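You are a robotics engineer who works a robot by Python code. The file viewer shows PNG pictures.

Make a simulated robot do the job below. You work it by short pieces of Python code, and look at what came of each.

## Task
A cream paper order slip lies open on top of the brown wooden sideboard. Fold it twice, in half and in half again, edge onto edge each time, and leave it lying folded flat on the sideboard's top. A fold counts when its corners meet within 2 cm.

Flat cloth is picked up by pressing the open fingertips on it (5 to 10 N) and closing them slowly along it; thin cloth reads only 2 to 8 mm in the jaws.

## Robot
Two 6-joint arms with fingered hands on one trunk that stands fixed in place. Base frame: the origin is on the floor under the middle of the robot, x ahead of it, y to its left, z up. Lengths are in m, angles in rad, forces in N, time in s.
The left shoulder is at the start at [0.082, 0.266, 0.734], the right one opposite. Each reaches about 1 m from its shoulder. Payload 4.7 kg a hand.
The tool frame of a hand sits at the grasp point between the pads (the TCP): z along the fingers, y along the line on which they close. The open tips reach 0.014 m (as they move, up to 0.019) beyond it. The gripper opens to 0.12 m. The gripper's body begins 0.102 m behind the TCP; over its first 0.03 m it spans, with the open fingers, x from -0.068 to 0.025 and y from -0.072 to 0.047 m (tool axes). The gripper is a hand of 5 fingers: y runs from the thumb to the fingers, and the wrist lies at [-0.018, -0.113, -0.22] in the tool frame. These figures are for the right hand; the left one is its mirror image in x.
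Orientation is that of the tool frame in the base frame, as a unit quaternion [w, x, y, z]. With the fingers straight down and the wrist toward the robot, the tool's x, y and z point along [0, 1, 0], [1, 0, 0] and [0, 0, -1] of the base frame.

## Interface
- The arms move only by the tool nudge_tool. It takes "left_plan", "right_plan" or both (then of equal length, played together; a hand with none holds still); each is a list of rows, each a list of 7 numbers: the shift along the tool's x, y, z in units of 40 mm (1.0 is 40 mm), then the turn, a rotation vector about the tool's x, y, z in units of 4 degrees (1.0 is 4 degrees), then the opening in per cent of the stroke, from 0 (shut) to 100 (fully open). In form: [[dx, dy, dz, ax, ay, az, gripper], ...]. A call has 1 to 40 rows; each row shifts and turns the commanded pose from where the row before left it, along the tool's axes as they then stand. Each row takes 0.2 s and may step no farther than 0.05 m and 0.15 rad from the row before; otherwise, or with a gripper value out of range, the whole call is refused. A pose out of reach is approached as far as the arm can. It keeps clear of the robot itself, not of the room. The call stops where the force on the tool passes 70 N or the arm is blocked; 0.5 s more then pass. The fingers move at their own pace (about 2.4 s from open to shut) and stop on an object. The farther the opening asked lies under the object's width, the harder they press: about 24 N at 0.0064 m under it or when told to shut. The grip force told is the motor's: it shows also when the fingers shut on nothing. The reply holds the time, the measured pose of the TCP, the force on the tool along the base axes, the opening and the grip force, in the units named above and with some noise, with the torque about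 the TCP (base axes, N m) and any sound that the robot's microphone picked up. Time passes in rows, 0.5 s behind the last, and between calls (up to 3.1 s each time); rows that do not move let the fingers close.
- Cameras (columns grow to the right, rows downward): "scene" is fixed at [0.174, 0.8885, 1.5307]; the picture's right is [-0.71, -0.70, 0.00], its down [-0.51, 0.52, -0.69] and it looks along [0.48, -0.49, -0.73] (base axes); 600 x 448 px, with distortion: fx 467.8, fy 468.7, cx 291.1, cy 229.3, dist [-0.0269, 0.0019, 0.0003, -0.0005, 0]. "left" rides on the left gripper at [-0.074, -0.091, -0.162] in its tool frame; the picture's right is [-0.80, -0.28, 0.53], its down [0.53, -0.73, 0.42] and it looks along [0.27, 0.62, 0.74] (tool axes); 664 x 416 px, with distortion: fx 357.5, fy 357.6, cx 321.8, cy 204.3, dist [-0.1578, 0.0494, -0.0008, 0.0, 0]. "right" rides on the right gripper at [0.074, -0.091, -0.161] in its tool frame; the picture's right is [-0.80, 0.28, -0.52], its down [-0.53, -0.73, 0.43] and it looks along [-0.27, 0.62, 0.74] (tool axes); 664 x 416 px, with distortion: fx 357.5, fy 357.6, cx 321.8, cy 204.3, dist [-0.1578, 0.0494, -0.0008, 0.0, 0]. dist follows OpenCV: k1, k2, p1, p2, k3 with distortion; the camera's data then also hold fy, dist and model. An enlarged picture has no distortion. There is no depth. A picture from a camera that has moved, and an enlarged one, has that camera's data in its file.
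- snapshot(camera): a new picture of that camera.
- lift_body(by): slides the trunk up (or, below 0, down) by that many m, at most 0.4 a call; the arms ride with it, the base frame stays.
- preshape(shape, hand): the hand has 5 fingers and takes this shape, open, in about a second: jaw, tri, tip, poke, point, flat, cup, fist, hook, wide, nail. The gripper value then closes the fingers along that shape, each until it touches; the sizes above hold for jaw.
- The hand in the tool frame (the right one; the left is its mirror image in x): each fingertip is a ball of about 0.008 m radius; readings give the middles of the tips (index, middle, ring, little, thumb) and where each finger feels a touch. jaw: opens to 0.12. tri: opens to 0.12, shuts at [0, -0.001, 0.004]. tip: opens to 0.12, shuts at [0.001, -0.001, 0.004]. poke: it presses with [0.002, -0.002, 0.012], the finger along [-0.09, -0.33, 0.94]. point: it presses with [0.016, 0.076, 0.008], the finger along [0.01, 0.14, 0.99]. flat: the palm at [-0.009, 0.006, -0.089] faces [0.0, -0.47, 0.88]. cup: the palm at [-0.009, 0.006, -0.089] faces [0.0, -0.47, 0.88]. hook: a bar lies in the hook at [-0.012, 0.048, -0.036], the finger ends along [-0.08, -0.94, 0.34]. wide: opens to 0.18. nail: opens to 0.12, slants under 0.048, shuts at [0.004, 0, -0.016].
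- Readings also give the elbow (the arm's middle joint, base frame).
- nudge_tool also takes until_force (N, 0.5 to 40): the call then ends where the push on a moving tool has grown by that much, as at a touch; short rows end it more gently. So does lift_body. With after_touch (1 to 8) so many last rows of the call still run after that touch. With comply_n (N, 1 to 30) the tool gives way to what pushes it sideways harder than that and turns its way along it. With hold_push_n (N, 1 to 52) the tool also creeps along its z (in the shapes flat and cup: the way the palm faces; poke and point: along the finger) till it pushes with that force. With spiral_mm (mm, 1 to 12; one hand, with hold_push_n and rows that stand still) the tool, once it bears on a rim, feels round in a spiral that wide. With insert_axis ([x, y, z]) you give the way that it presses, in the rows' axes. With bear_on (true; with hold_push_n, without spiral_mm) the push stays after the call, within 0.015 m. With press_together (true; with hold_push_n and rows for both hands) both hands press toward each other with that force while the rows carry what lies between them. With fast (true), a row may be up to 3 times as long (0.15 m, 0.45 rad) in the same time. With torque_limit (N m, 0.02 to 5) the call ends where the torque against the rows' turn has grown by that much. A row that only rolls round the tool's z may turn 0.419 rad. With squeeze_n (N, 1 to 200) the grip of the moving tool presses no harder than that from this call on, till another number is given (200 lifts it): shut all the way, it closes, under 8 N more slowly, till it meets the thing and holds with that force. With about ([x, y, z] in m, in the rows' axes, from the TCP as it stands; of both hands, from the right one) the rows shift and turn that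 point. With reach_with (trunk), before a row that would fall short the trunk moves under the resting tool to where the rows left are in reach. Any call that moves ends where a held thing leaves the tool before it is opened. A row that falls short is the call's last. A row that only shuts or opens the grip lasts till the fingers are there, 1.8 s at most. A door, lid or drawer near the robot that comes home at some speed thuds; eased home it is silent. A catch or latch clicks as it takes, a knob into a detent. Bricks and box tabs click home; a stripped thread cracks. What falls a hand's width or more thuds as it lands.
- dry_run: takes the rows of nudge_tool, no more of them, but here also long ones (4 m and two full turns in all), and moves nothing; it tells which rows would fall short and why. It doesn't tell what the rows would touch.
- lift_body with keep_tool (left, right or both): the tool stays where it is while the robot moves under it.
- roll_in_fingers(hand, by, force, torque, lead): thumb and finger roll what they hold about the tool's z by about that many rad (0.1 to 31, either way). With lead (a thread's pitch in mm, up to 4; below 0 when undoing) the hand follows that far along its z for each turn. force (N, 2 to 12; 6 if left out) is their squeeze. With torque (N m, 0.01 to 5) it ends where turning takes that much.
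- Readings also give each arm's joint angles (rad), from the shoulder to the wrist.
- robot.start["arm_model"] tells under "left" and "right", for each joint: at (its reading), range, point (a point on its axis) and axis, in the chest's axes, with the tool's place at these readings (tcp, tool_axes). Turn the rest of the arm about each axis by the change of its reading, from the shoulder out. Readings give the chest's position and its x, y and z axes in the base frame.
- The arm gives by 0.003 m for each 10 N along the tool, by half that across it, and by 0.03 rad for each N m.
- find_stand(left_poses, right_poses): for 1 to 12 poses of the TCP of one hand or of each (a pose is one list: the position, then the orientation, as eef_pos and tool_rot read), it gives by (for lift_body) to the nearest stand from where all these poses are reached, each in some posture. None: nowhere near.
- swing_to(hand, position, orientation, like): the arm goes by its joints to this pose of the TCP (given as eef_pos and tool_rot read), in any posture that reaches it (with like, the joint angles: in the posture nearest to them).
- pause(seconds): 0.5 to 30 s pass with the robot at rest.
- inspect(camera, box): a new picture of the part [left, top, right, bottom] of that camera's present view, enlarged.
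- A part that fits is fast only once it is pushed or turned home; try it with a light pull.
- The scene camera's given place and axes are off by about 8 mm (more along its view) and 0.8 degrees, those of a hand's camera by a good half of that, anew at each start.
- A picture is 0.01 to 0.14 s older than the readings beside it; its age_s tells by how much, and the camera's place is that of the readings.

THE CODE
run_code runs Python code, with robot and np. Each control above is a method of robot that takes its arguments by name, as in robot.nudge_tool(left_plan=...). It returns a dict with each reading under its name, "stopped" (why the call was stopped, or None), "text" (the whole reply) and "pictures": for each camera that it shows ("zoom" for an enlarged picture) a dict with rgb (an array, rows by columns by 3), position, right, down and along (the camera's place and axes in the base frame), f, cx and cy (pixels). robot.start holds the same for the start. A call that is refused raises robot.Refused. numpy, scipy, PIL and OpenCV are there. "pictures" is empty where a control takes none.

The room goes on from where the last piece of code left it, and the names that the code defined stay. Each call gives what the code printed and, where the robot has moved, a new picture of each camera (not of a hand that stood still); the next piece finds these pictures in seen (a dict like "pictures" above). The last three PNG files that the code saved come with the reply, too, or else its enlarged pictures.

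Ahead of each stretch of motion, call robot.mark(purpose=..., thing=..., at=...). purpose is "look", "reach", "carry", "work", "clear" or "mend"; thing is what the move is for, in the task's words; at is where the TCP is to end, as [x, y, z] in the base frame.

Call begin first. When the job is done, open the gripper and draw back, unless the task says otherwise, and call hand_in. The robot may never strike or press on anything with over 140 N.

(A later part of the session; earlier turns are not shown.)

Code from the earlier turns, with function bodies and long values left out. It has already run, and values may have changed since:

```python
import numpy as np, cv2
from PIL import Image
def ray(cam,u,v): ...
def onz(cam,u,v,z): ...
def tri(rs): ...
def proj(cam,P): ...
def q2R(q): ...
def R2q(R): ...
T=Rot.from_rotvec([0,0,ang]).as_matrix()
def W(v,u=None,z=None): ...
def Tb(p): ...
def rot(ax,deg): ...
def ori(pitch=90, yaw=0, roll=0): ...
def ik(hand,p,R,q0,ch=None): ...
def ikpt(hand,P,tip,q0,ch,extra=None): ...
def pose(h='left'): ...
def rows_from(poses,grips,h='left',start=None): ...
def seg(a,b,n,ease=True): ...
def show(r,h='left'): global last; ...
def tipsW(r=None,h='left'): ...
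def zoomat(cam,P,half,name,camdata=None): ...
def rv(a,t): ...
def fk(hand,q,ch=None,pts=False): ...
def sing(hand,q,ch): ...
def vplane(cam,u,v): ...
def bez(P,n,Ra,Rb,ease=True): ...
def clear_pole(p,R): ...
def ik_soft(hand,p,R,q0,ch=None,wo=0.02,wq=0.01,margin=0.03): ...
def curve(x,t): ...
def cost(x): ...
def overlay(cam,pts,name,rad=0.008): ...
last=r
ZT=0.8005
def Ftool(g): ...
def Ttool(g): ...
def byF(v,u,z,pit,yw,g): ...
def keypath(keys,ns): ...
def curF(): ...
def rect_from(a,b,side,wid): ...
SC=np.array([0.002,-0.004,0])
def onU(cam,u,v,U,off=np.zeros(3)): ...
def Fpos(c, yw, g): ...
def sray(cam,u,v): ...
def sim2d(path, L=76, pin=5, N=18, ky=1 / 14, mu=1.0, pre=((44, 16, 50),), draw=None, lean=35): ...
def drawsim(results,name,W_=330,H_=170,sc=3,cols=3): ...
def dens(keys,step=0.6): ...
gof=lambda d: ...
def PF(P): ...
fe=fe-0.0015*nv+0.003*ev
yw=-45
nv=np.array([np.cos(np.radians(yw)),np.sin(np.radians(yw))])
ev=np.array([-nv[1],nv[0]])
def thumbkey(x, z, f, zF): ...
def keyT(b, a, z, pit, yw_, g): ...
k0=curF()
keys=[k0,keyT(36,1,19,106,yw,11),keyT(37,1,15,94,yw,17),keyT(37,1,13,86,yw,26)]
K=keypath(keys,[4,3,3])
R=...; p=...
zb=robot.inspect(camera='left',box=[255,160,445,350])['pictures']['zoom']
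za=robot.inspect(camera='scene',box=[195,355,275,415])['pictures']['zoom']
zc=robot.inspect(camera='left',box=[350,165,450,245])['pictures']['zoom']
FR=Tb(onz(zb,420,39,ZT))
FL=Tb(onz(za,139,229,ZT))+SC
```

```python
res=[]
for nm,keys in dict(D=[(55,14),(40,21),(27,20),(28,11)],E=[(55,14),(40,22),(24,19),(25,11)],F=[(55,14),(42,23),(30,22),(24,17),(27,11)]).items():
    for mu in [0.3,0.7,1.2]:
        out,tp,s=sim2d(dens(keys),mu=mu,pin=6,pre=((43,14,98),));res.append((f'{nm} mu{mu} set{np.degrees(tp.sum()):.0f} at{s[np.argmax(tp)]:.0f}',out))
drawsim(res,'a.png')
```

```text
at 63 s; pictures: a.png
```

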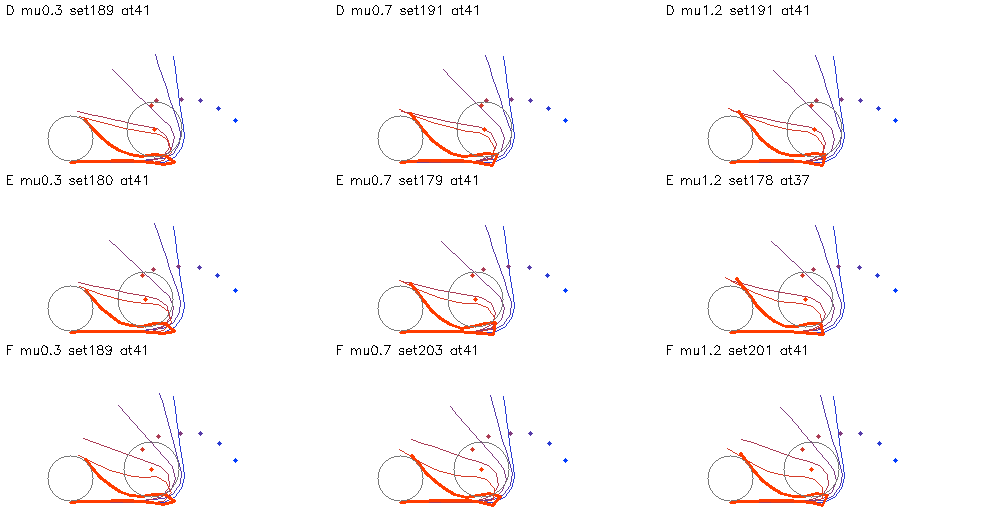

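```python
fe=fe+0.0245*nv+0.0024*ev
yw=-38;nv=np.array([np.cos(np.radians(yw)),np.sin(np.radians(yw))]);ev=np.array([-nv[1],nv[0]])
f=fe-0.008*nv+0.002*ev
k0=curF();k0[5]=26;print(k0,PF(k0[:3]))
k1=thumbkey(52,15,f,0.813);k2=thumbkey(52,15,f,0.8055)
ka=[k0[0],k0[1],k0[2]+0.003,91,-44,26]
K=keypath([k0,ka,k1,k2],[1,3,4]);K[:,5]=[26,29,29,29,29,29,29,29]
robot.mark(purpose='mend',thing='order slip, first fold: pin it again after it slid',at=[float(v) for v in byF(*K[-1])[0]])
show(robot.nudge_tool(left_plan=rows_from([byF(*k) for k in K],K[:,5]),until_force=3))
k0=curF();k0[5]=29;print(k0);assert last['stopped']
zF=min(k0[2],0.8095)-0.001
pts_=[(52,15),(52,15),(47.5,17.5),(43,20),(38.5,21),(34,21),(29,20.5),(29,20.5)]
K=np.array([thumbkey(x,z,f,zF) for x,z in pts_]);K[:2,5]=29;print(K)
robot.mark(purpose='work',thing='order slip, first fold',at=[float(v) for v in byF(*K[-1])[0]])
show(robot.nudge_tool(left_plan=rows_from([byF(*k) for k in K],K[:,5]),hold_push_n=4))
print(curF(),[PF(Tb(t)) for t in tipsW()])
zb=zoomat('left',W(0.07,0.225,0.81),120,'b.png')
za=zoomat('scene',W(0.075,0.25,0.81),50,'a.png')
```

```text
[np.float64(0.08894774064359208), np.float64(0.21374199126279225), np.float64(0.8102648989619281), np.float64(87.24334223437495), np.float64(-45.0884722811189), 26] [13.0447  2.6914  9.7649]
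t 64.8 stop stopped in row 8 (left hand): the force on the tool changed by as much as was asked; the commanded pose now lies on the row's line, as far along as the tool got | tcp [0.0703 0.2241 0.8171] z [-0.0696  0.0535 -0.9961] y [ 0.7847 -0.6136 -0.0878]
  F [0.5629 0.2884 0.3   ] M [-0.0281 -0.0144  0.01  ] gap 0.0352 grip 0.0 q [-0.148, 1.251, 0.0, 1.702, 1.112, -0.923, 0.243]
  tips [[-0.0067, 0.026, 0.0057], [0.0132, 0.0263, 0.005], [0.0334, 0.0268, 0.0003], [0.0493, 0.0281, -0.0149], [-0.0001, -0.0269, 0.0031]]
  > left joints allow a turn about the tool's z of: [1.745, -1.396]
  > stopped in row 8 (left hand): the force on the tool changed by as much as was asked; the commanded pose now lies on the row's line, as far along as the tool got
[np.float64(0.09196666680811931), np.float64(0.2109132577769534), np.float64(0.8098577019742912), np.float64(95.03436382980404), np.float64(-38.021719008084425), 29]
[[  0.0925   0.2101   0.8085  95.4923 -38.      29.    ]
 [  0.0925   0.2101   0.8085  95.4923 -38.      29.    ]
 [  0.0925   0.2101   0.8085  98.9726 -38.      25.0737]
 [  0.0925   0.2101   0.8085 103.0919 -38.      21.7896]
 [  0.0925   0.2101   0.8085 105.9454 -38.      18.3672]
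 [  0.0925   0.2101   0.8085 107.9279 -38.      14.7793]
 [  0.0925   0.2101   0.8085 109.9037 -38.      10.702 ]
 [  0.0925   0.2101   0.8085 109.9037 -38.      10.702 ]]
t 67.0 stop None | tcp [0.0804 0.2161 0.8167] z [-0.2648  0.2094 -0.9413] y [ 0.7427 -0.5783 -0.3376]
  F [ 0.5671 -0.1358  3.8   ] M [-0.0491 -0.0358  0.02  ] gap 0.0158 grip 10.0 q [0.106, 1.131, 0.0, 1.527, 1.094, -1.353, 0.108]
  tips [[-0.0075, 0.0117, 0.003], [0.0127, 0.0147, 0.003], [0.0328, 0.013, -0.0002], [0.0496, 0.0159, -0.0153], [-0.0018, -0.0089, 0.0005]]
  > left joints allow a turn about the tool's z of: [1.396, -1.222]
[np.float64(0.09276259149488374), np.float64(0.21030010034055308), np.float64(0.8066107990595868), np.float64(109.73075507785826), np.float64(-37.95581657565267), 13.166666666666668] [array([11.2516, -8.1828,  9.408 ]), array([ 8.4433, 12.0218,  8.4443]), array([ 8.9787, 32.1126, 12.0791]), array([ 1.1641, 48.8865, 25.3542]), array([29.8026, -2.5197, 18.7296])]
at 67 s; pictures: scene, left, b.png, a.png
```

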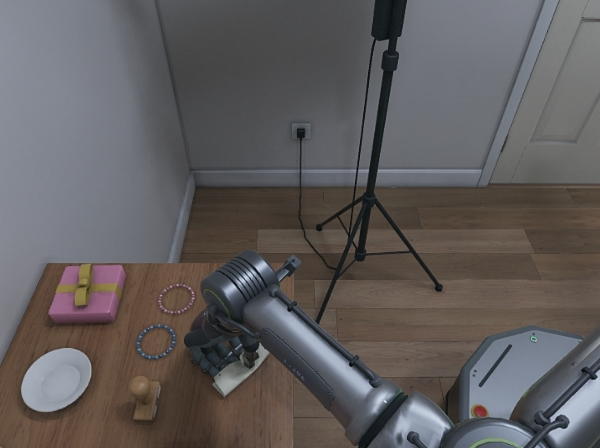

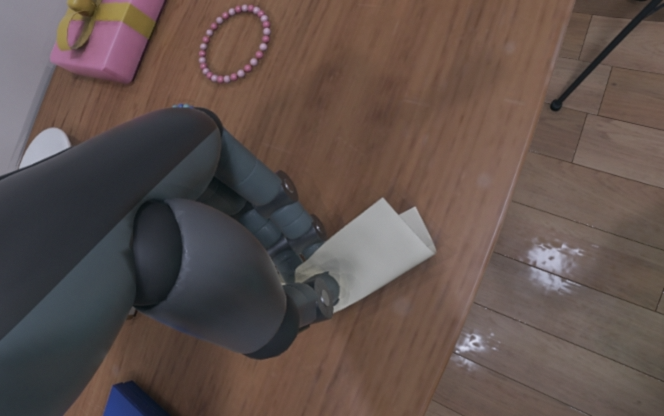

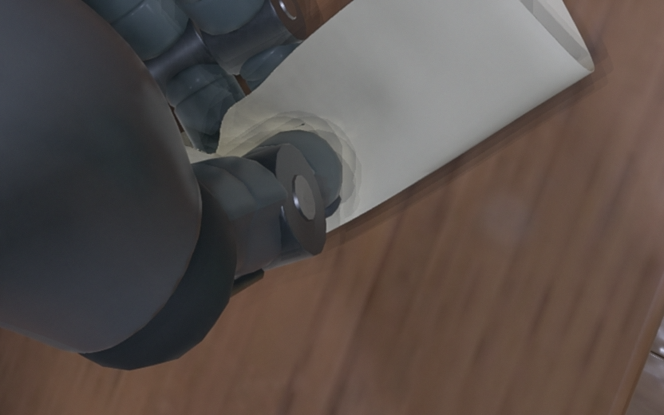

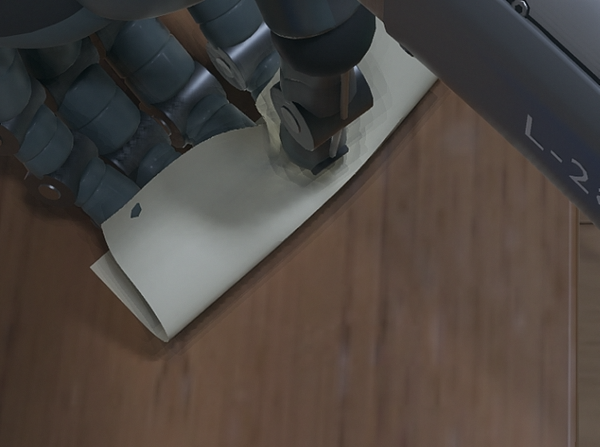

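```python
print('far',PF(Tb(onz(za,90,266,ZT))+SC),PF(Tb(onz(seen['left'],415,206,ZT))))
for zz in [0.803,0.806]:
    print(zz,'fold',[PF(Tb(onz(zb,*p,zz))) for p in [(594,70),(450,163),(330,231)]],[PF(Tb(onz(za,*p,zz))+SC) for p in [(167,342),(335,195),(435,82)]])
show(robot.nudge_tool(left_plan=[[0,0,0,0,0,0,10.702]]*3,hold_push_n=4,squeeze_n=1))
print([PF(Tb(t)) for t in tipsW()])
zb=zoomat('left',W(0.07,0.225,0.81),120,'b.png')
za=zoomat('scene',W(0.075,0.25,0.81),50,'a.png')
```

```text
far [ 0.8566 62.3806  0.    ] [ 10.8155 -63.4446   0.    ]
0.803 fold [array([ 37.402 , -60.6883,   2.5   ]), array([ 39.7732, -25.1506,   2.5   ]), array([40.1639,  6.163 ,  2.5   ])] [array([33.2769, 65.4283,  2.5   ]), array([40.6473,  6.0468,  2.5   ]), array([ 40.1607, -37.6348,   2.5   ])]
0.806 fold [array([ 37.6331, -60.9141,   5.5   ]), array([ 39.9681, -25.9193,   5.5   ]), array([40.3529,  4.916 ,  5.5   ])] [array([34.4374, 66.1896,  5.5   ]), array([41.7774,  7.0529,  5.5   ]), array([ 41.2928, -36.4485,   5.5   ])]
t 68.5 stop None | tcp [0.0802 0.2161 0.8165] z [-0.2668  0.2112 -0.9403] y [ 0.742  -0.5777 -0.3402]
  F [-0.2142  0.21    3.5   ] M [-0.042  -0.0428 -0.03  ] gap 0.0091 grip 1.0 q [0.106, 1.131, 0.0, 1.525, 1.094, -1.353, 0.106]
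  tips [[-0.0074, 0.0105, 0.0025], [0.0129, 0.0126, 0.0034], [0.0331, 0.0075, 0.0002], [0.0512, 0.0099, -0.0149], [0.0007, -0.0118, 0.0029]]
  > left_mean force: [0.55, -0.01, 3.42]
  > right_mean force: [-0.06, -0.23, 0.28]
  > left joints allow a turn about the tool's z of: [1.396, -1.222]
[array([12.3397, -8.1731, 10.0578]), array([10.6862, 12.1321,  8.5494]), array([14.4082, 32.317 , 13.3458]), array([ 7.0275, 50.3878, 26.7752]), array([33.4515, -0.1074, 17.2894])]
at 69 s; pictures: scene, left, b.png, a.png
```

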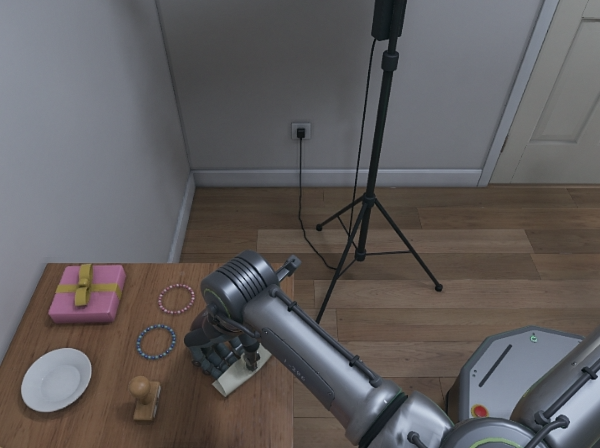

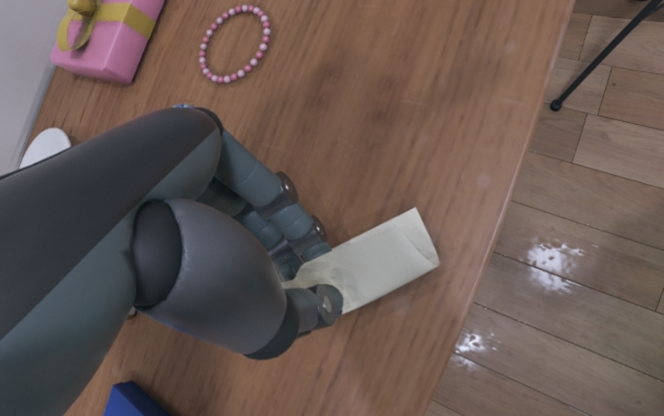

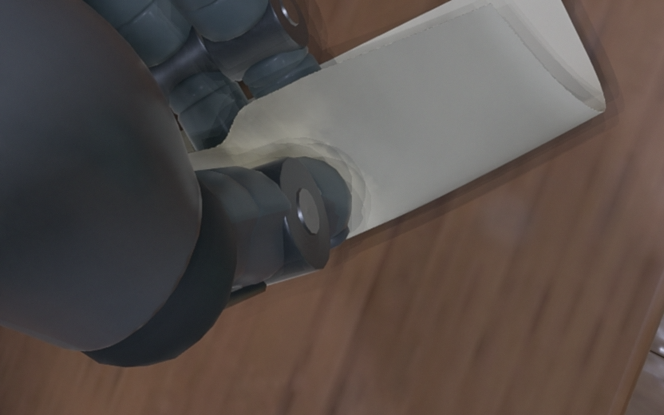

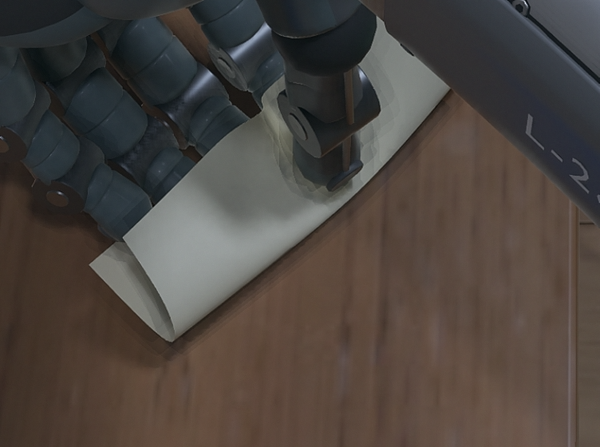

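```python
p,R=pose();Fa=np.array([0.003,0.0115,0.003]);Fw=p+R@Fa
ps=[]
for pit in [106,101,96,92,89,88,88,88,88]:
    R2=ori(pit,yw);ps.append((Fw+[0,0,0.0003]-R2@Fa,R2))
show(robot.nudge_tool(left_plan=rows_from(ps,[10.702]*len(ps)),hold_push_n=7,squeeze_n=1))
print([PF(Tb(t)) for t in tipsW()])
zb=zoomat('left',W(0.07,0.225,0.805),120,'b.png')
za=zoomat('scene',W(0.08,0.255,0.81),45,'a.png')
```

```text
t 70.5 stop None | tcp [0.0783 0.2177 0.8154] z [ 0.0231 -0.0165 -0.9996] y [ 0.7865 -0.6169  0.0284]
  F [-1.7782  1.0431  8.    ] M [ 0.0547  0.1844 -0.01  ] gap 0.0071 grip 1.2 q [-0.194, 1.241, 0.0, 1.721, 1.047, -0.775, 0.278]
  tips [[-0.0071, 0.013, 0.0037], [0.0127, 0.0106, 0.0043], [0.0326, 0.0073, 0.0003], [0.0512, 0.0099, -0.0149], [0.0007, -0.0118, 0.0029]]
  > left_mean force: [-1.62, -0.15, 9.9]
  > left_touch: [-, -, -, -, [-0.0043, -0.0163, 0.0141]]
  > right_mean force: [0.13, -0.21, -0.09]
  > left joints allow a turn about the tool's z of: [1.92, -1.571]
[array([10.7885, -7.8342, 11.5616]), array([13.1332, 11.971 , 10.9188]), array([16.5079, 31.8725, 14.8486]), array([14.3055, 50.4491, 30.1398]), array([35.5865,  0.0124, 11.667 ])]
at 71 s; pictures: scene, left, b.png, a.png
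```

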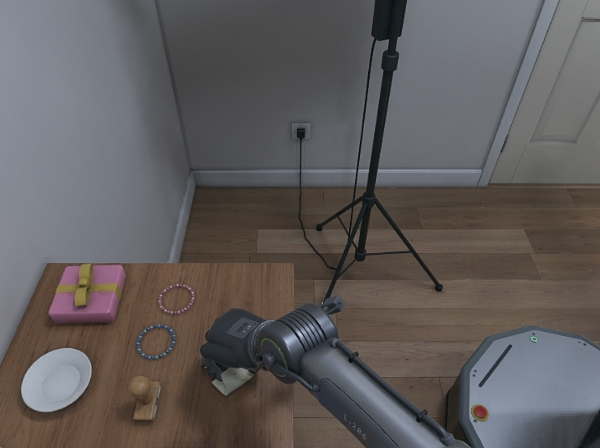

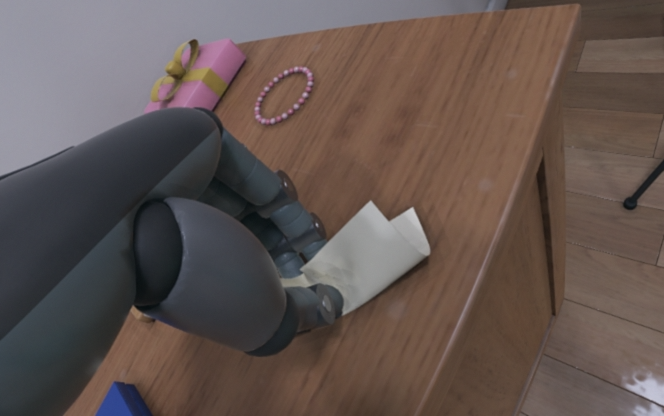

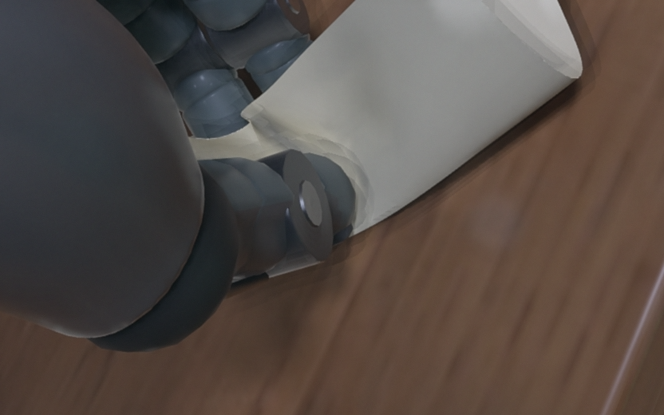

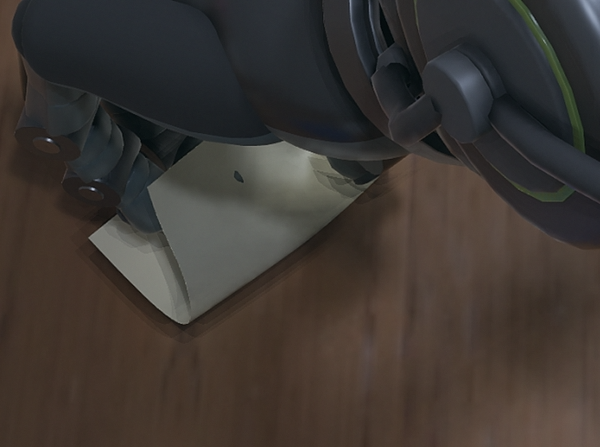

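```python
p,R=pose();Tw=p+R@np.array([0.0,-0.0118,0.0035]);print(PF(Tb(Tw)))
gs=[10.702,14,17.5,21,24.5,28,28];pits=[87.5,87,86.5,86,86,86,86]
ps=[(Tw-ori(pt,yw)@Ttool(g),ori(pt,yw)) for g,pt in zip([7,11,15,19.5,24,28,28],pits)]
show(robot.nudge_tool(left_plan=rows_from(ps,gs),hold_push_n=6))
print([PF(Tb(t)) for t in tipsW()])
zb=zoomat('left',W(0.07,0.225,0.805),120,'b.png')
za=zoomat('scene',W(0.08,0.255,0.81),45,'a.png')
```

```text
[35.5708 -0.6869 11.0664]
t 72.2 stop None | tcp [0.0894 0.2088 0.8165] z [ 0.0571 -0.0442 -0.9974] y [ 0.7874 -0.6122  0.0722]
  F [ 0.6441 -0.7715  2.6   ] M [0.0349 0.0498 0.02  ] gap 0.0336 grip 0.1 q [-0.175, 1.223, 0.0, 1.703, 1.023, -0.747, 0.279]
  tips [[-0.0071, 0.0245, 0.0055], [0.013, 0.0249, 0.0052], [0.0326, 0.0261, 0.0004], [0.0512, 0.0278, -0.0153], [0.0008, -0.0271, 0.0026]]
  > left_touch: [-, -, -, -, [-0.0056, -0.0311, 0.0138]]
  > left joints allow a turn about the tool's z of: [2.094, -1.745]
[array([-15.2428,  -7.9531,  12.2825]), array([-15.5715,  12.1477,  12.6127]), array([-16.3744,  31.7492,  17.4888]), array([-16.8914,  50.3489,  33.2725]), array([36.4509, -0.1779, 11.4502])]
at 72 s; pictures: scene, left, b.png, a.png
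```

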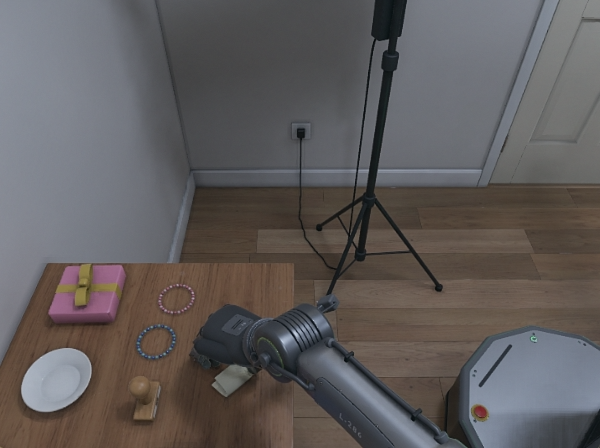

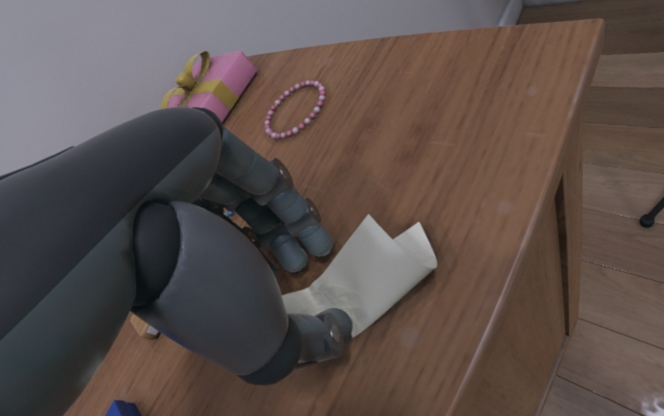

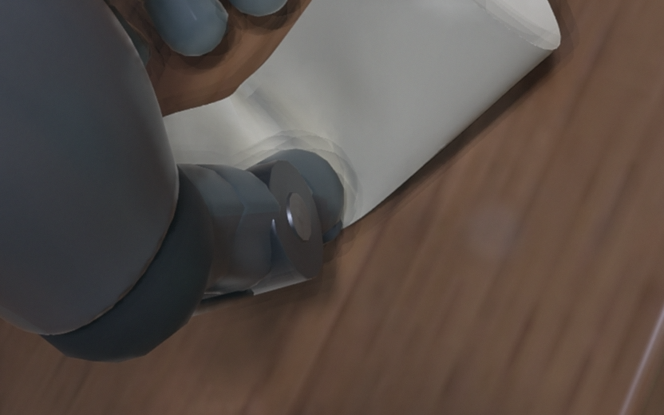

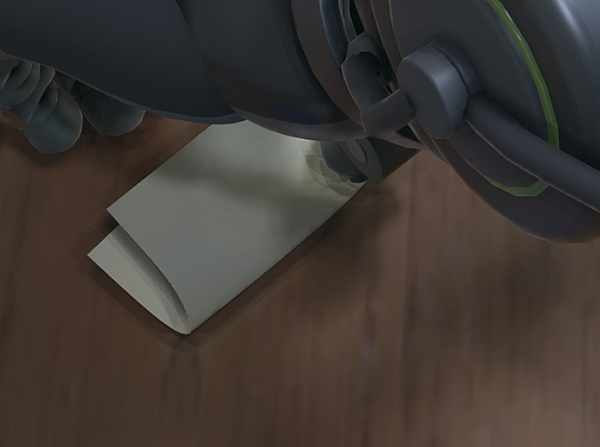

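```python
def byT(v,u,z,pit,yw_,roll=0): return (W(v,u,z),ori(pit,yw_)@rot([0,1,0],roll))
p,R=pose();t0=Tb(p)
c=fe-0.038*nv
y2=yw+90
keys=[[*t0,86,yw,28],[t0[0]-0.001,t0[1]+0.001,0.838,87,yw+2,30],[t0[0]-0.008,t0[1]+0.006,0.853,89,yw+30,36],[c[0],c[1],0.852,90,y2,45]]
K=keypath(keys,[2,4,9])
ps=[byT(*k[:5]) for k in K]
rows=rows_from(ps,K[:,5]);dr=robot.dry_run(left_plan=rows)['text'];print(dr[:200],np.linalg.norm(np.array(rows)[:,3:6],axis=1).max());assert dr.startswith('every')
robot.mark(purpose='reach',thing='order slip, first crease',at=[float(v) for v in W(c[0],c[1],0.816)])
show(robot.nudge_tool(left_plan=rows,squeeze_n=1))
zb=zoomat('left',W(c[0],c[1],0.805),130,'b.png')
za=zoomat('scene',W(c[0],c[1],0.81),55,'a.png')
```

```text
every row is in reach
left fingertips at the last pose, as now bent (base frame): [[0.486, 0.696, 0.845], [0.466, 0.694, 0.845], [0.446, 0.693, 0.85], [0.428, 0.693, 0.865], [0.484, 0.643, 0.847]] 2.1768670289754146
Traceback (most recent call last):
  File "code49", line 11, in <module>
    show(robot.nudge_tool(left_plan=rows,squeeze_n=1))
         ~~~~~~~~~~~~~~~~^^^^^^^^^^^^^^^^^^^^^^^^^^^^
Refused: row 5 steps farther than a row can; nothing moved
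at 72 s; pictures: scene
```

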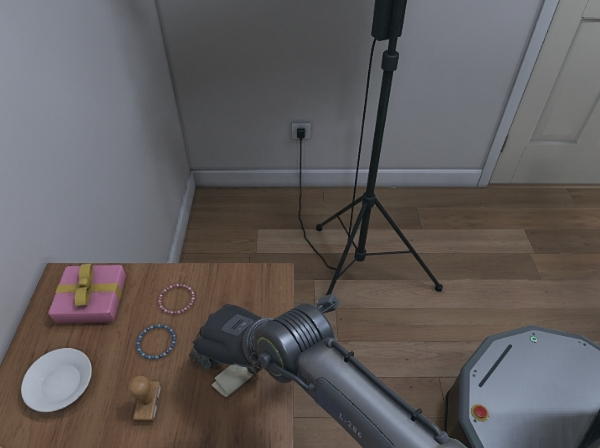

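```python
K=keypath(keys,[2,5,9])
ps=[byT(*k[:5]) for k in K]
rows=rows_from(ps,K[:,5]);print(np.linalg.norm(np.array(rows)[:,3:6],axis=1).max())
show(robot.nudge_tool(left_plan=rows,squeeze_n=1))
zb=zoomat('left',W(c[0],c[1],0.805),130,'b.png')
za=zoomat('scene',W(c[0],c[1],0.81),55,'a.png')
```

```text
1.8176691629821018
t 76.0 stop None | tcp [0.0673 0.2279 0.8489] z [ 0.0059 -0.0054 -1.    ] y [ 0.6377  0.7703 -0.0003]
  F [-0.0742  0.3528 -0.5   ] M [ 0.0213 -0.0069 -0.02  ] gap 0.0524 grip 0.2 q [0.148, 0.972, 0.0, 1.841, 0.354, -2.009, 1.688]
  tips [[-0.0067, 0.0354, 0.0041], [0.0131, 0.0351, 0.0055], [0.0329, 0.0361, 0.0003], [0.0497, 0.0381, -0.0151], [-0.0003, -0.0358, 0.0039]]
  > left joints allow a turn about the tool's z of: [3.491, 0.0]
at 76 s; pictures: scene, left, b.png, a.png
```

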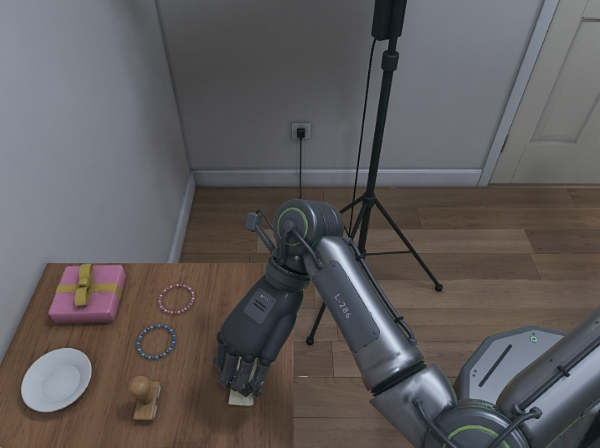

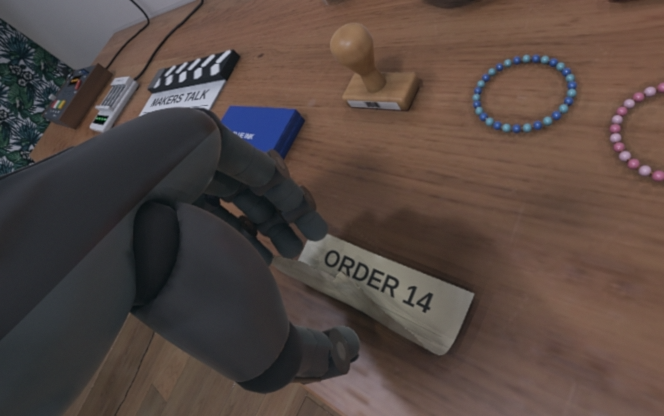

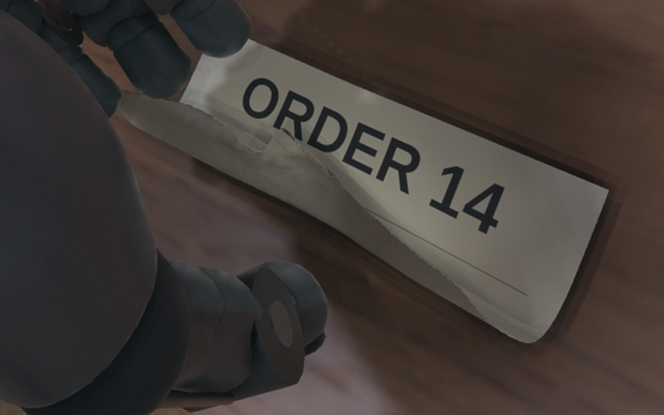

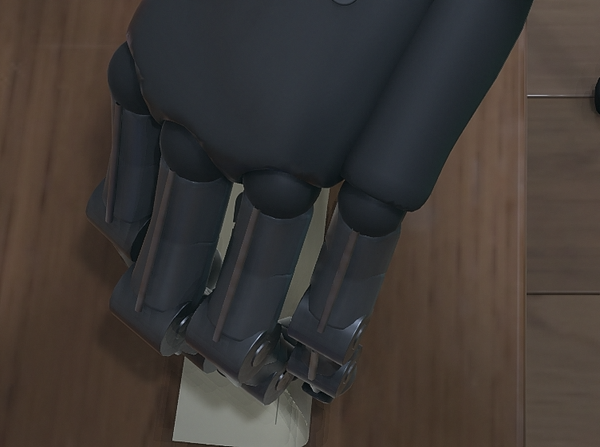

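```python
zb=robot.inspect(camera='left',box=[260,220,490,365])['pictures']['zoom'];Image.fromarray(zb['rgb']).save('b.png')
zc=robot.inspect(camera='left',box=[320,255,430,335])['pictures']['zoom'];Image.fromarray(np.clip(zc['rgb']*1.6,0,255).astype(np.uint8)).save('c.png')
za=robot.inspect(camera='scene',box=[205,355,285,415])['pictures']['zoom'];Image.fromarray(za['rgb']).save('a.png')
print([Tb(t) for t in tipsW()])
```

```text
[array([0.095 , 0.2508, 0.8448]), array([0.0796, 0.2632, 0.8433]), array([0.0649, 0.2767, 0.8483]), array([0.0532, 0.289 , 0.8636]), array([0.0447, 0.2001, 0.845 ])]
at 76 s; pictures: b.png, c.png, a.png
```

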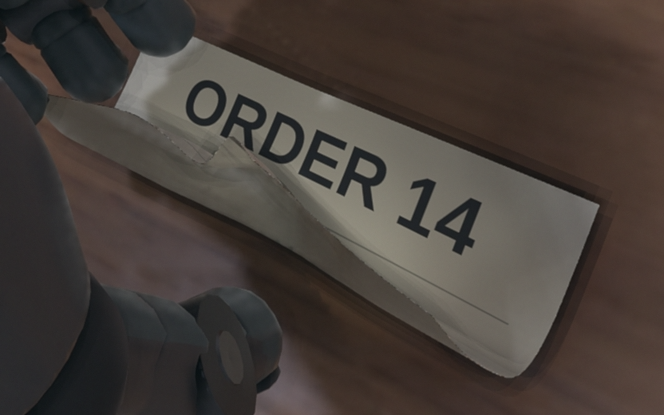

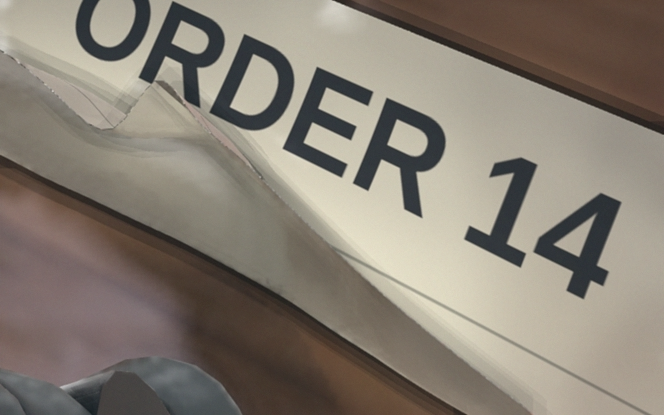

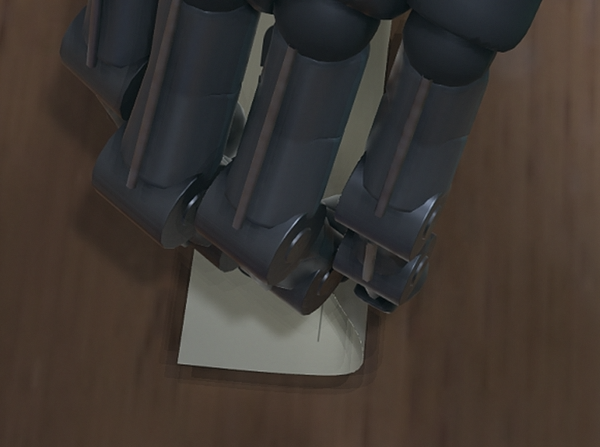

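```python
print('cam',Tb(zb['position']))
for zz in [0.8005,0.805]:
    print(zz,'far',[Tb(onz(zb,*p,zz)) for p in [(600,205),(400,120),(195,37)]],Tb(onz(za,178,363,zz))+SC)
print('line1',[Tb(onz(zb,*p,0.801)) for p in [(508,323),(335,233)]],Tb(onz(za,319,340,0.801))+SC)
print('fold',[Tb(onz(zb,*p,0.805)) for p in [(510,377),(400,312),(300,254),(200,204),(100,156)]])
print('edge',[Tb(onz(zb,*p,0.833)) for p in [(480,350),(400,285),(330,232),(300,200),(232,138),(212,160),(160,130),(48,97)]])
print('edge scene',[Tb(onz(za,*p,0.833))+SC for p in [(362,355),(335,295),(385,110)]])
```

```text
cam [0.0663 0.1125 1.0125]
0.8005 far [array([0.0979, 0.1628, 0.8005]), array([0.0997, 0.2103, 0.8005]), array([0.1011, 0.2769, 0.8005])] [0.1049 0.286  0.8005]
0.805 far [array([0.0973, 0.1618, 0.805 ]), array([0.099 , 0.2082, 0.805 ]), array([0.1004, 0.2734, 0.805 ])] [0.1042 0.2879 0.805 ]
line1 [array([0.0682, 0.171 , 0.801 ]), array([0.0692, 0.2138, 0.801 ])] [0.0748 0.281  0.801 ]
fold [array([0.059 , 0.1659, 0.805 ]), array([0.0602, 0.1909, 0.805 ]), array([0.0613, 0.2177, 0.805 ]), array([0.0609, 0.2485, 0.805 ]), array([0.0598, 0.285 , 0.805 ])]
edge [array([0.0617, 0.1648, 0.833 ]), array([0.0654, 0.1823, 0.833 ]), array([0.0685, 0.1995, 0.833 ]), array([0.0716, 0.2084, 0.833 ]), array([0.0775, 0.2299, 0.833 ]), array([0.0713, 0.2322, 0.833 ]), array([0.0723, 0.2489, 0.833 ]), array([0.0677, 0.2861, 0.833 ])]
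edge scene [array([0.0626, 0.2979, 0.833 ]), array([0.069 , 0.2851, 0.833 ]), array([0.0609, 0.2438, 0.833 ])]
at 76 s; pictures: none, as the robot has not moved
```

```python
p,R=pose();t0=Tb(p)
keys=[[*t0,90,50.4,45],[0.045,0.222,0.872,84,38,45],[-0.02,0.215,0.885,66,-1.5,45]]
K=keypath(keys,[3,8])
ps=[byT(*k[:5]) for k in K]
rows=rows_from(ps,K[:,5]);dr=robot.dry_run(left_plan=rows)['text'];print(dr[:60],np.linalg.norm(np.array(rows)[:,3:6],axis=1).max());assert dr.startswith('every')
robot.mark(purpose='reach',thing='order slip, first crease',at=[float(v) for v in ps[-1][0]])
show(robot.nudge_tool(left_plan=rows))
show(robot.preshape(shape='flat',hand='left'))
print([Tb(t) for t in tipsW()])
zb=zoomat('left',W(0.08,0.225,0.84),150,'b.png')
za=zoomat('scene',W(0.05,0.225,0.84),70,'a.png')
```

```text
every row is in reach
left fingertips at the last pose, as n 1.4868850229620223
t 79.0 stop None | tcp [-0.0178  0.2151  0.8865] z [ 0.4041 -0.0076 -0.9147] y [ 0.9143 -0.0252  0.4041]
  F [ 1.1313  0.0112 -0.8   ] M [-0.0069 -0.0213 -0.03  ] gap 0.0522 grip 0.0 q [-0.36, 1.08, 0.0, 2.375, -0.04, -1.405, 1.388]
  tips [[-0.0067, 0.0354, 0.0041], [0.0131, 0.0351, 0.0055], [0.0329, 0.0361, 0.0003], [0.0497, 0.0381, -0.0151], [0.0006, -0.0368, 0.0043]]
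  > left joints allow a turn about the tool's z of: [1.396, -0.698]
t 79.9 stop None | tcp [-0.0181  0.2154  0.8869] z [ 0.4008 -0.0091 -0.9161] y [ 0.9158 -0.0249  0.4009]
  F [-0.2114 -0.0728 -0.8   ] M [-0.0144  0.0281 -0.01  ] gap 0.1144 grip 0.0 q [-0.36, 1.082, 0.0, 2.377, -0.038, -1.407, 1.393]
  tips [[-0.0129, 0.1102, -0.0244], [0.0131, 0.1194, -0.0151], [0.0374, 0.1129, -0.0242], [0.0638, 0.0829, -0.036], [-0.0539, 0.063, -0.0552]]
[array([0.0727, 0.1999, 0.9534]), array([0.0855, 0.2256, 0.9486]), array([0.0766, 0.2501, 0.9544]), array([0.0451, 0.2774, 0.9532]), array([0.016 , 0.1604, 0.9626])]
at 80 s; pictures: scene, left, b.png, a.png
```

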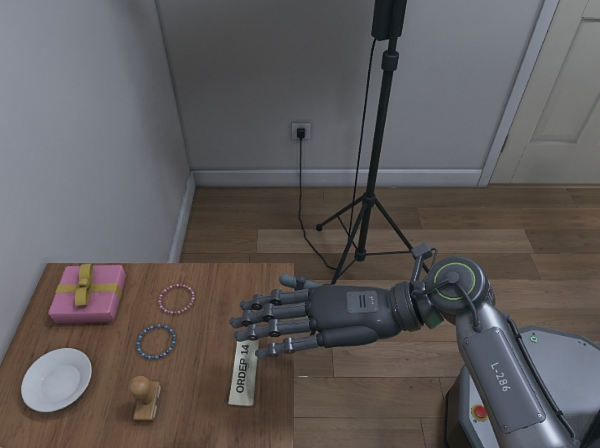

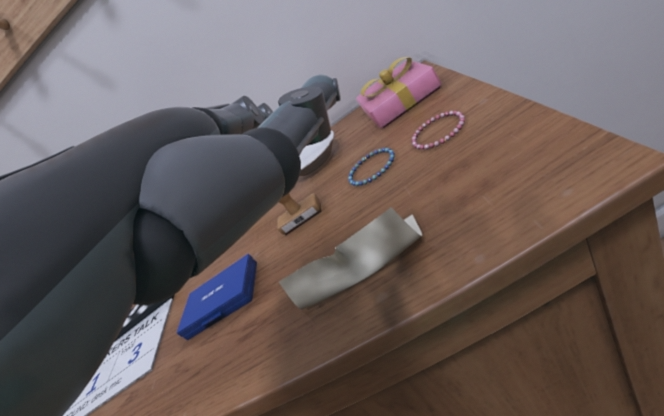

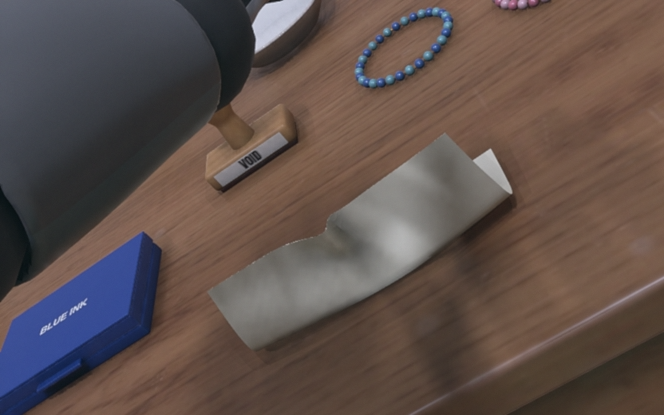

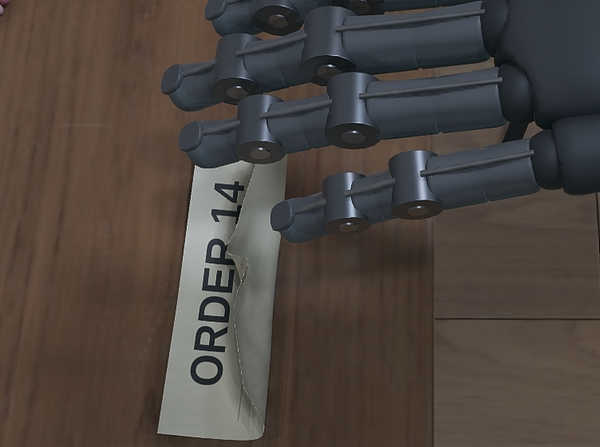

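```python
show(robot.pause(seconds=0.7))
print([Tb(t) for t in tipsW()])
print('scene far',[Tb(onz(za,*p,ZT))+SC for p in [(158,433),(193,168)]],'fold',[Tb(onz(za,*p,0.805))+SC for p in [(264,432),(272,300),(286,175)]])
print('edge',[Tb(onz(za,*p,0.833))+SC for p in [(262,425),(237,360),(238,290),(228,252),(243,205),(255,167)]])
print('hand fold',[Tb(onz(zb,*p,0.803)) for p in [(256,349),(385,286),(512,193)]])
for a,b in [((208,292),(262,428)),((327,225),(228,252))]:
    P,e=tri([ray(zb,*a),sray(za,*b)]);print(Tb(P),e)
print('near-right top',[Tb(onz(zb,445,133,z_)) for z_ in (0.83,0.835,0.84)])
za=robot.inspect(camera='scene',box=[220,265,370,377])['pictures']['zoom'];overlay(za,tipsW(),'a.png')
```

```text
t 80.6 stop None | tcp [-0.0182  0.2154  0.8867] z [ 0.4008 -0.0091 -0.9161] y [ 0.9158 -0.0249  0.4009]
  F [-0.7799  0.2044  0.8   ] M [0.   0.   0.04] gap 0.0 grip 0.0 q [-0.36, 1.082, 0.0, 2.377, -0.038, -1.407, 1.391]
  tips [[-0.0147, 0.1151, -0.0291], [0.0135, 0.1266, -0.0228], [0.039, 0.1171, -0.028], [0.0649, 0.0901, -0.0429], [-0.0488, 0.0677, -0.0554]]
  > left_mean force: [-0.1, -0.05, 0.03]
  > right_mean force: [-0.05, -0.17, -0.04]
[array([0.0752, 0.1981, 0.9595]), array([0.089 , 0.226 , 0.9584]), array([0.0789, 0.2517, 0.9594]), array([0.0489, 0.2784, 0.9622]), array([0.0203, 0.1655, 0.9645])]
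scene far [array([0.1048, 0.2861, 0.8005]), array([0.1013, 0.1745, 0.8005])] fold [array([0.0647, 0.2874, 0.805 ]), array([0.0648, 0.2349, 0.805 ]), array([0.0622, 0.1801, 0.805 ])]
edge [array([0.0632, 0.2967, 0.833 ]), array([0.0739, 0.2724, 0.833 ]), array([0.0755, 0.2448, 0.833 ]), array([0.0804, 0.2292, 0.833 ]), array([0.076 , 0.2093, 0.833 ]), array([0.0724, 0.1927, 0.833 ])]
hand fold [array([0.0708, 0.2918, 0.803 ]), array([0.0629, 0.2256, 0.803 ]), array([0.0719, 0.1632, 0.803 ])]
[0.0678 0.2933 0.8373] [np.float64(0.007534358658608398), np.float64(0.007534358658608418)]
[0.0795 0.2307 0.833 ] [np.float64(0.0014970865265986845), np.float64(0.001497086526598611)]
near-right top [array([0.0929, 0.1724, 0.83  ]), array([0.0851, 0.1715, 0.835 ]), array([0.0772, 0.1707, 0.84  ])]
at 81 s; pictures: scene, left, a.png
```

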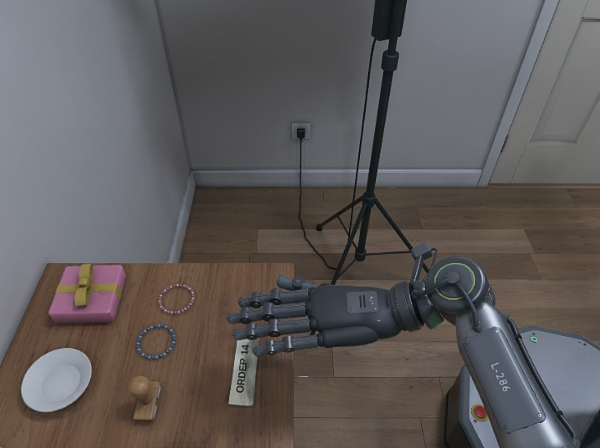

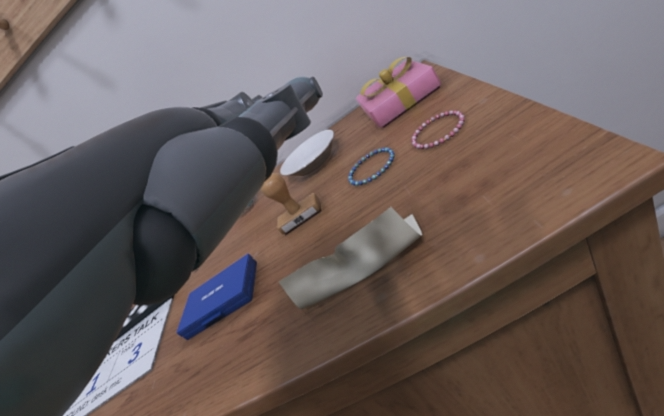

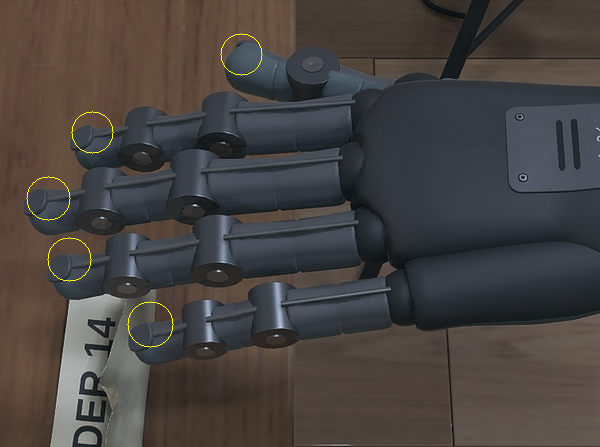

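```python
Mt=np.array([0.0135,0.1266,-0.0228])
def byM(v,u,z,pit,yw_):
    R=ori(pit,yw_);return (W(v,u,z)-R@Mt,R)
p,R=pose();m0=Tb(p+R@Mt)
keys=[[*m0,66.4,-1.5],[0.082,0.226,0.865,66,-1.5],[0.083,0.226,0.845,66,-1.5],[0.090,0.226,0.838,66,-1.5],[0.097,0.226,0.829,66,-1.5],[0.100,0.226,0.820,66,-1.5]]
K=keypath(keys,[5,2,2,2,2])
rows=rows_from([byM(*k) for k in K],[100]*len(K));dr=robot.dry_run(left_plan=rows)['text'];print(dr[:60]);assert dr.startswith('every')
robot.mark(purpose='work',thing='order slip, first crease',at=[float(v) for v in byM(0.101,0.226,0.81,66,-1.5)[0]])
show(robot.nudge_tool(left_plan=rows))
zb=zoomat('left',W(0.08,0.225,0.81),110,'b.png')
za=zoomat('scene',W(0.07,0.235,0.81),55,'a.png')
print([Tb(t) for t in tipsW()])
```

```text
every row is in reach
left fingertips at the last pose, as n
t 83.9 stop None | tcp [-0.0064  0.2141  0.7477] z [ 0.4086 -0.0137 -0.9126] y [ 0.9124 -0.022   0.4088]
  F [-0.42   -0.4284  1.    ] M [-0.0211 -0.0073  0.    ] gap 0.0 grip 0.2 q [-0.354, 0.696, 0.0, 2.061, -0.29, -1.061, 1.206]
  tips [[-0.0147, 0.1151, -0.0291], [0.0135, 0.1266, -0.0228], [0.039, 0.1171, -0.028], [0.0649, 0.0901, -0.0429], [-0.048, 0.0667, -0.0556]]
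  > left joints allow a turn about the tool's z of: [3.316, -1.396]
[array([0.0864, 0.1972, 0.8214]), array([0.1002, 0.2251, 0.8202]), array([0.09  , 0.2509, 0.821 ]), array([0.06  , 0.2775, 0.8235]), array([0.0305, 0.1654, 0.8259])]
at 84 s; pictures: scene, left, b.png, a.png
```

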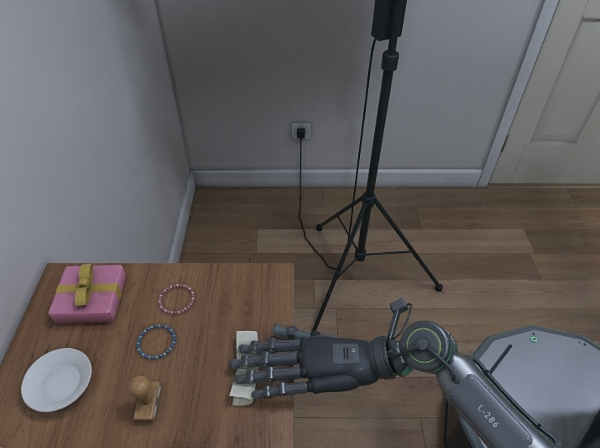

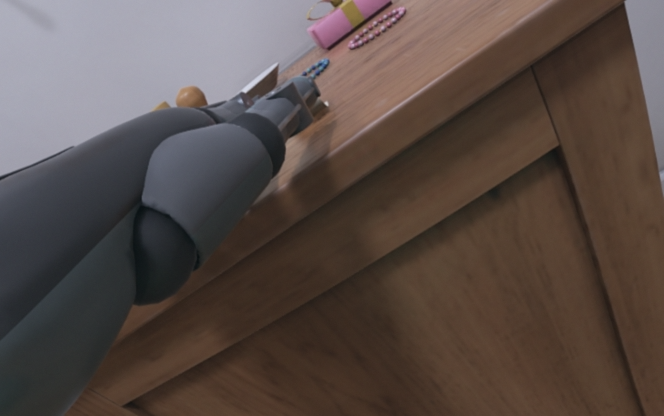

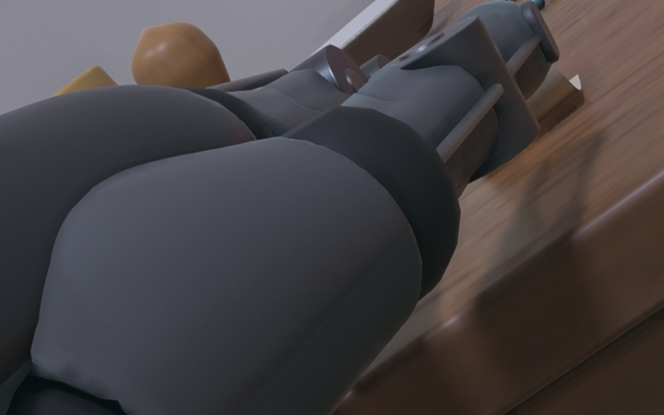

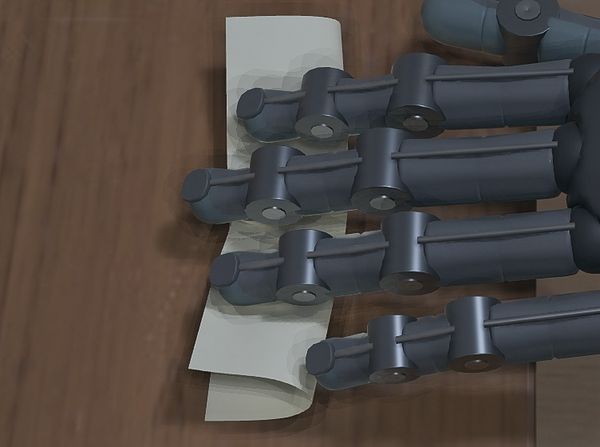

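```python
p,R=pose();m0=Tb(p+R@Mt)
K=keypath([[*m0,65.9,-1.5],[0.099,0.226,0.803,65,-1.5]],[6])
show(robot.nudge_tool(left_plan=rows_from([byM(*k) for k in K],[100]*len(K)),until_force=8))
print([Tb(t) for t in tipsW()])
show(robot.nudge_tool(left_plan=[[0,0,0,0,0,0,100]]*5,hold_push_n=18))
print([Tb(t) for t in tipsW()])
zb=zoomat('left',W(0.07,0.2,0.81),110,'b.png')
za=zoomat('scene',W(0.07,0.235,0.81),55,'a.png')
```

```text
t 85.7 stop None | tcp [-0.0067  0.2155  0.7308] z [ 0.4346 -0.0139 -0.9005] y [ 0.9001 -0.025   0.4349]
  F [1.1985 0.3654 4.8   ] M [ 0.0175 -0.3393  0.03  ] gap 0.0 grip 0.1 q [-0.356, 0.649, 0.0, 2.012, -0.361, -0.997, 1.216]
  tips [[-0.0139, 0.1164, -0.0314], [0.0128, 0.1277, -0.0239], [0.039, 0.1175, -0.0309], [0.0655, 0.0903, -0.0446], [-0.048, 0.0667, -0.0556]]
  > left_touch: [-, [0.0133, 0.1245, -0.0172], -, -, -]
  > left joints allow a turn about the tool's z of: [3.491, -1.396]
[array([0.084 , 0.1992, 0.8097]), array([0.0982, 0.2255, 0.8078]), array([0.0867, 0.252 , 0.8097]), array([0.057 , 0.2794, 0.8101]), array([0.0278, 0.1667, 0.81  ])]
t 87.3 stop None | tcp [-0.0064  0.2132  0.7265] z [ 0.4614 -0.0161 -0.887 ] y [ 0.8868 -0.0203  0.4617]
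  F [ 2.3872  1.7208 15.6   ] M [-0.1169 -1.0477  0.12  ] gap 0.0 grip 0.0 q [-0.36, 0.625, 0.0, 1.993, -0.415, -0.963, 1.236]
  tips [[-0.0136, 0.1157, -0.0303], [0.0114, 0.127, -0.0246], [0.039, 0.1175, -0.0309], [0.0658, 0.0902, -0.0432], [-0.047, 0.0679, -0.0556]]
  > left_mean force: [0.17, 1.89, 11.56]
  > left_touch: [-, [0.0117, 0.1234, -0.0171], -, -, [-0.0353, 0.036, -0.0671]]
  > right_mean force: [-0.21, -0.16, 0.19]
  > left joints allow a turn about the tool's z of: [3.491, -1.571]
[array([0.0819, 0.1978, 0.8069]), array([0.0952, 0.2224, 0.8069]), array([0.0846, 0.2503, 0.808 ]), array([0.0554, 0.2779, 0.8061]), array([0.027 , 0.1657, 0.8074])]
at 87 s; pictures: scene, left, b.png, a.png
```

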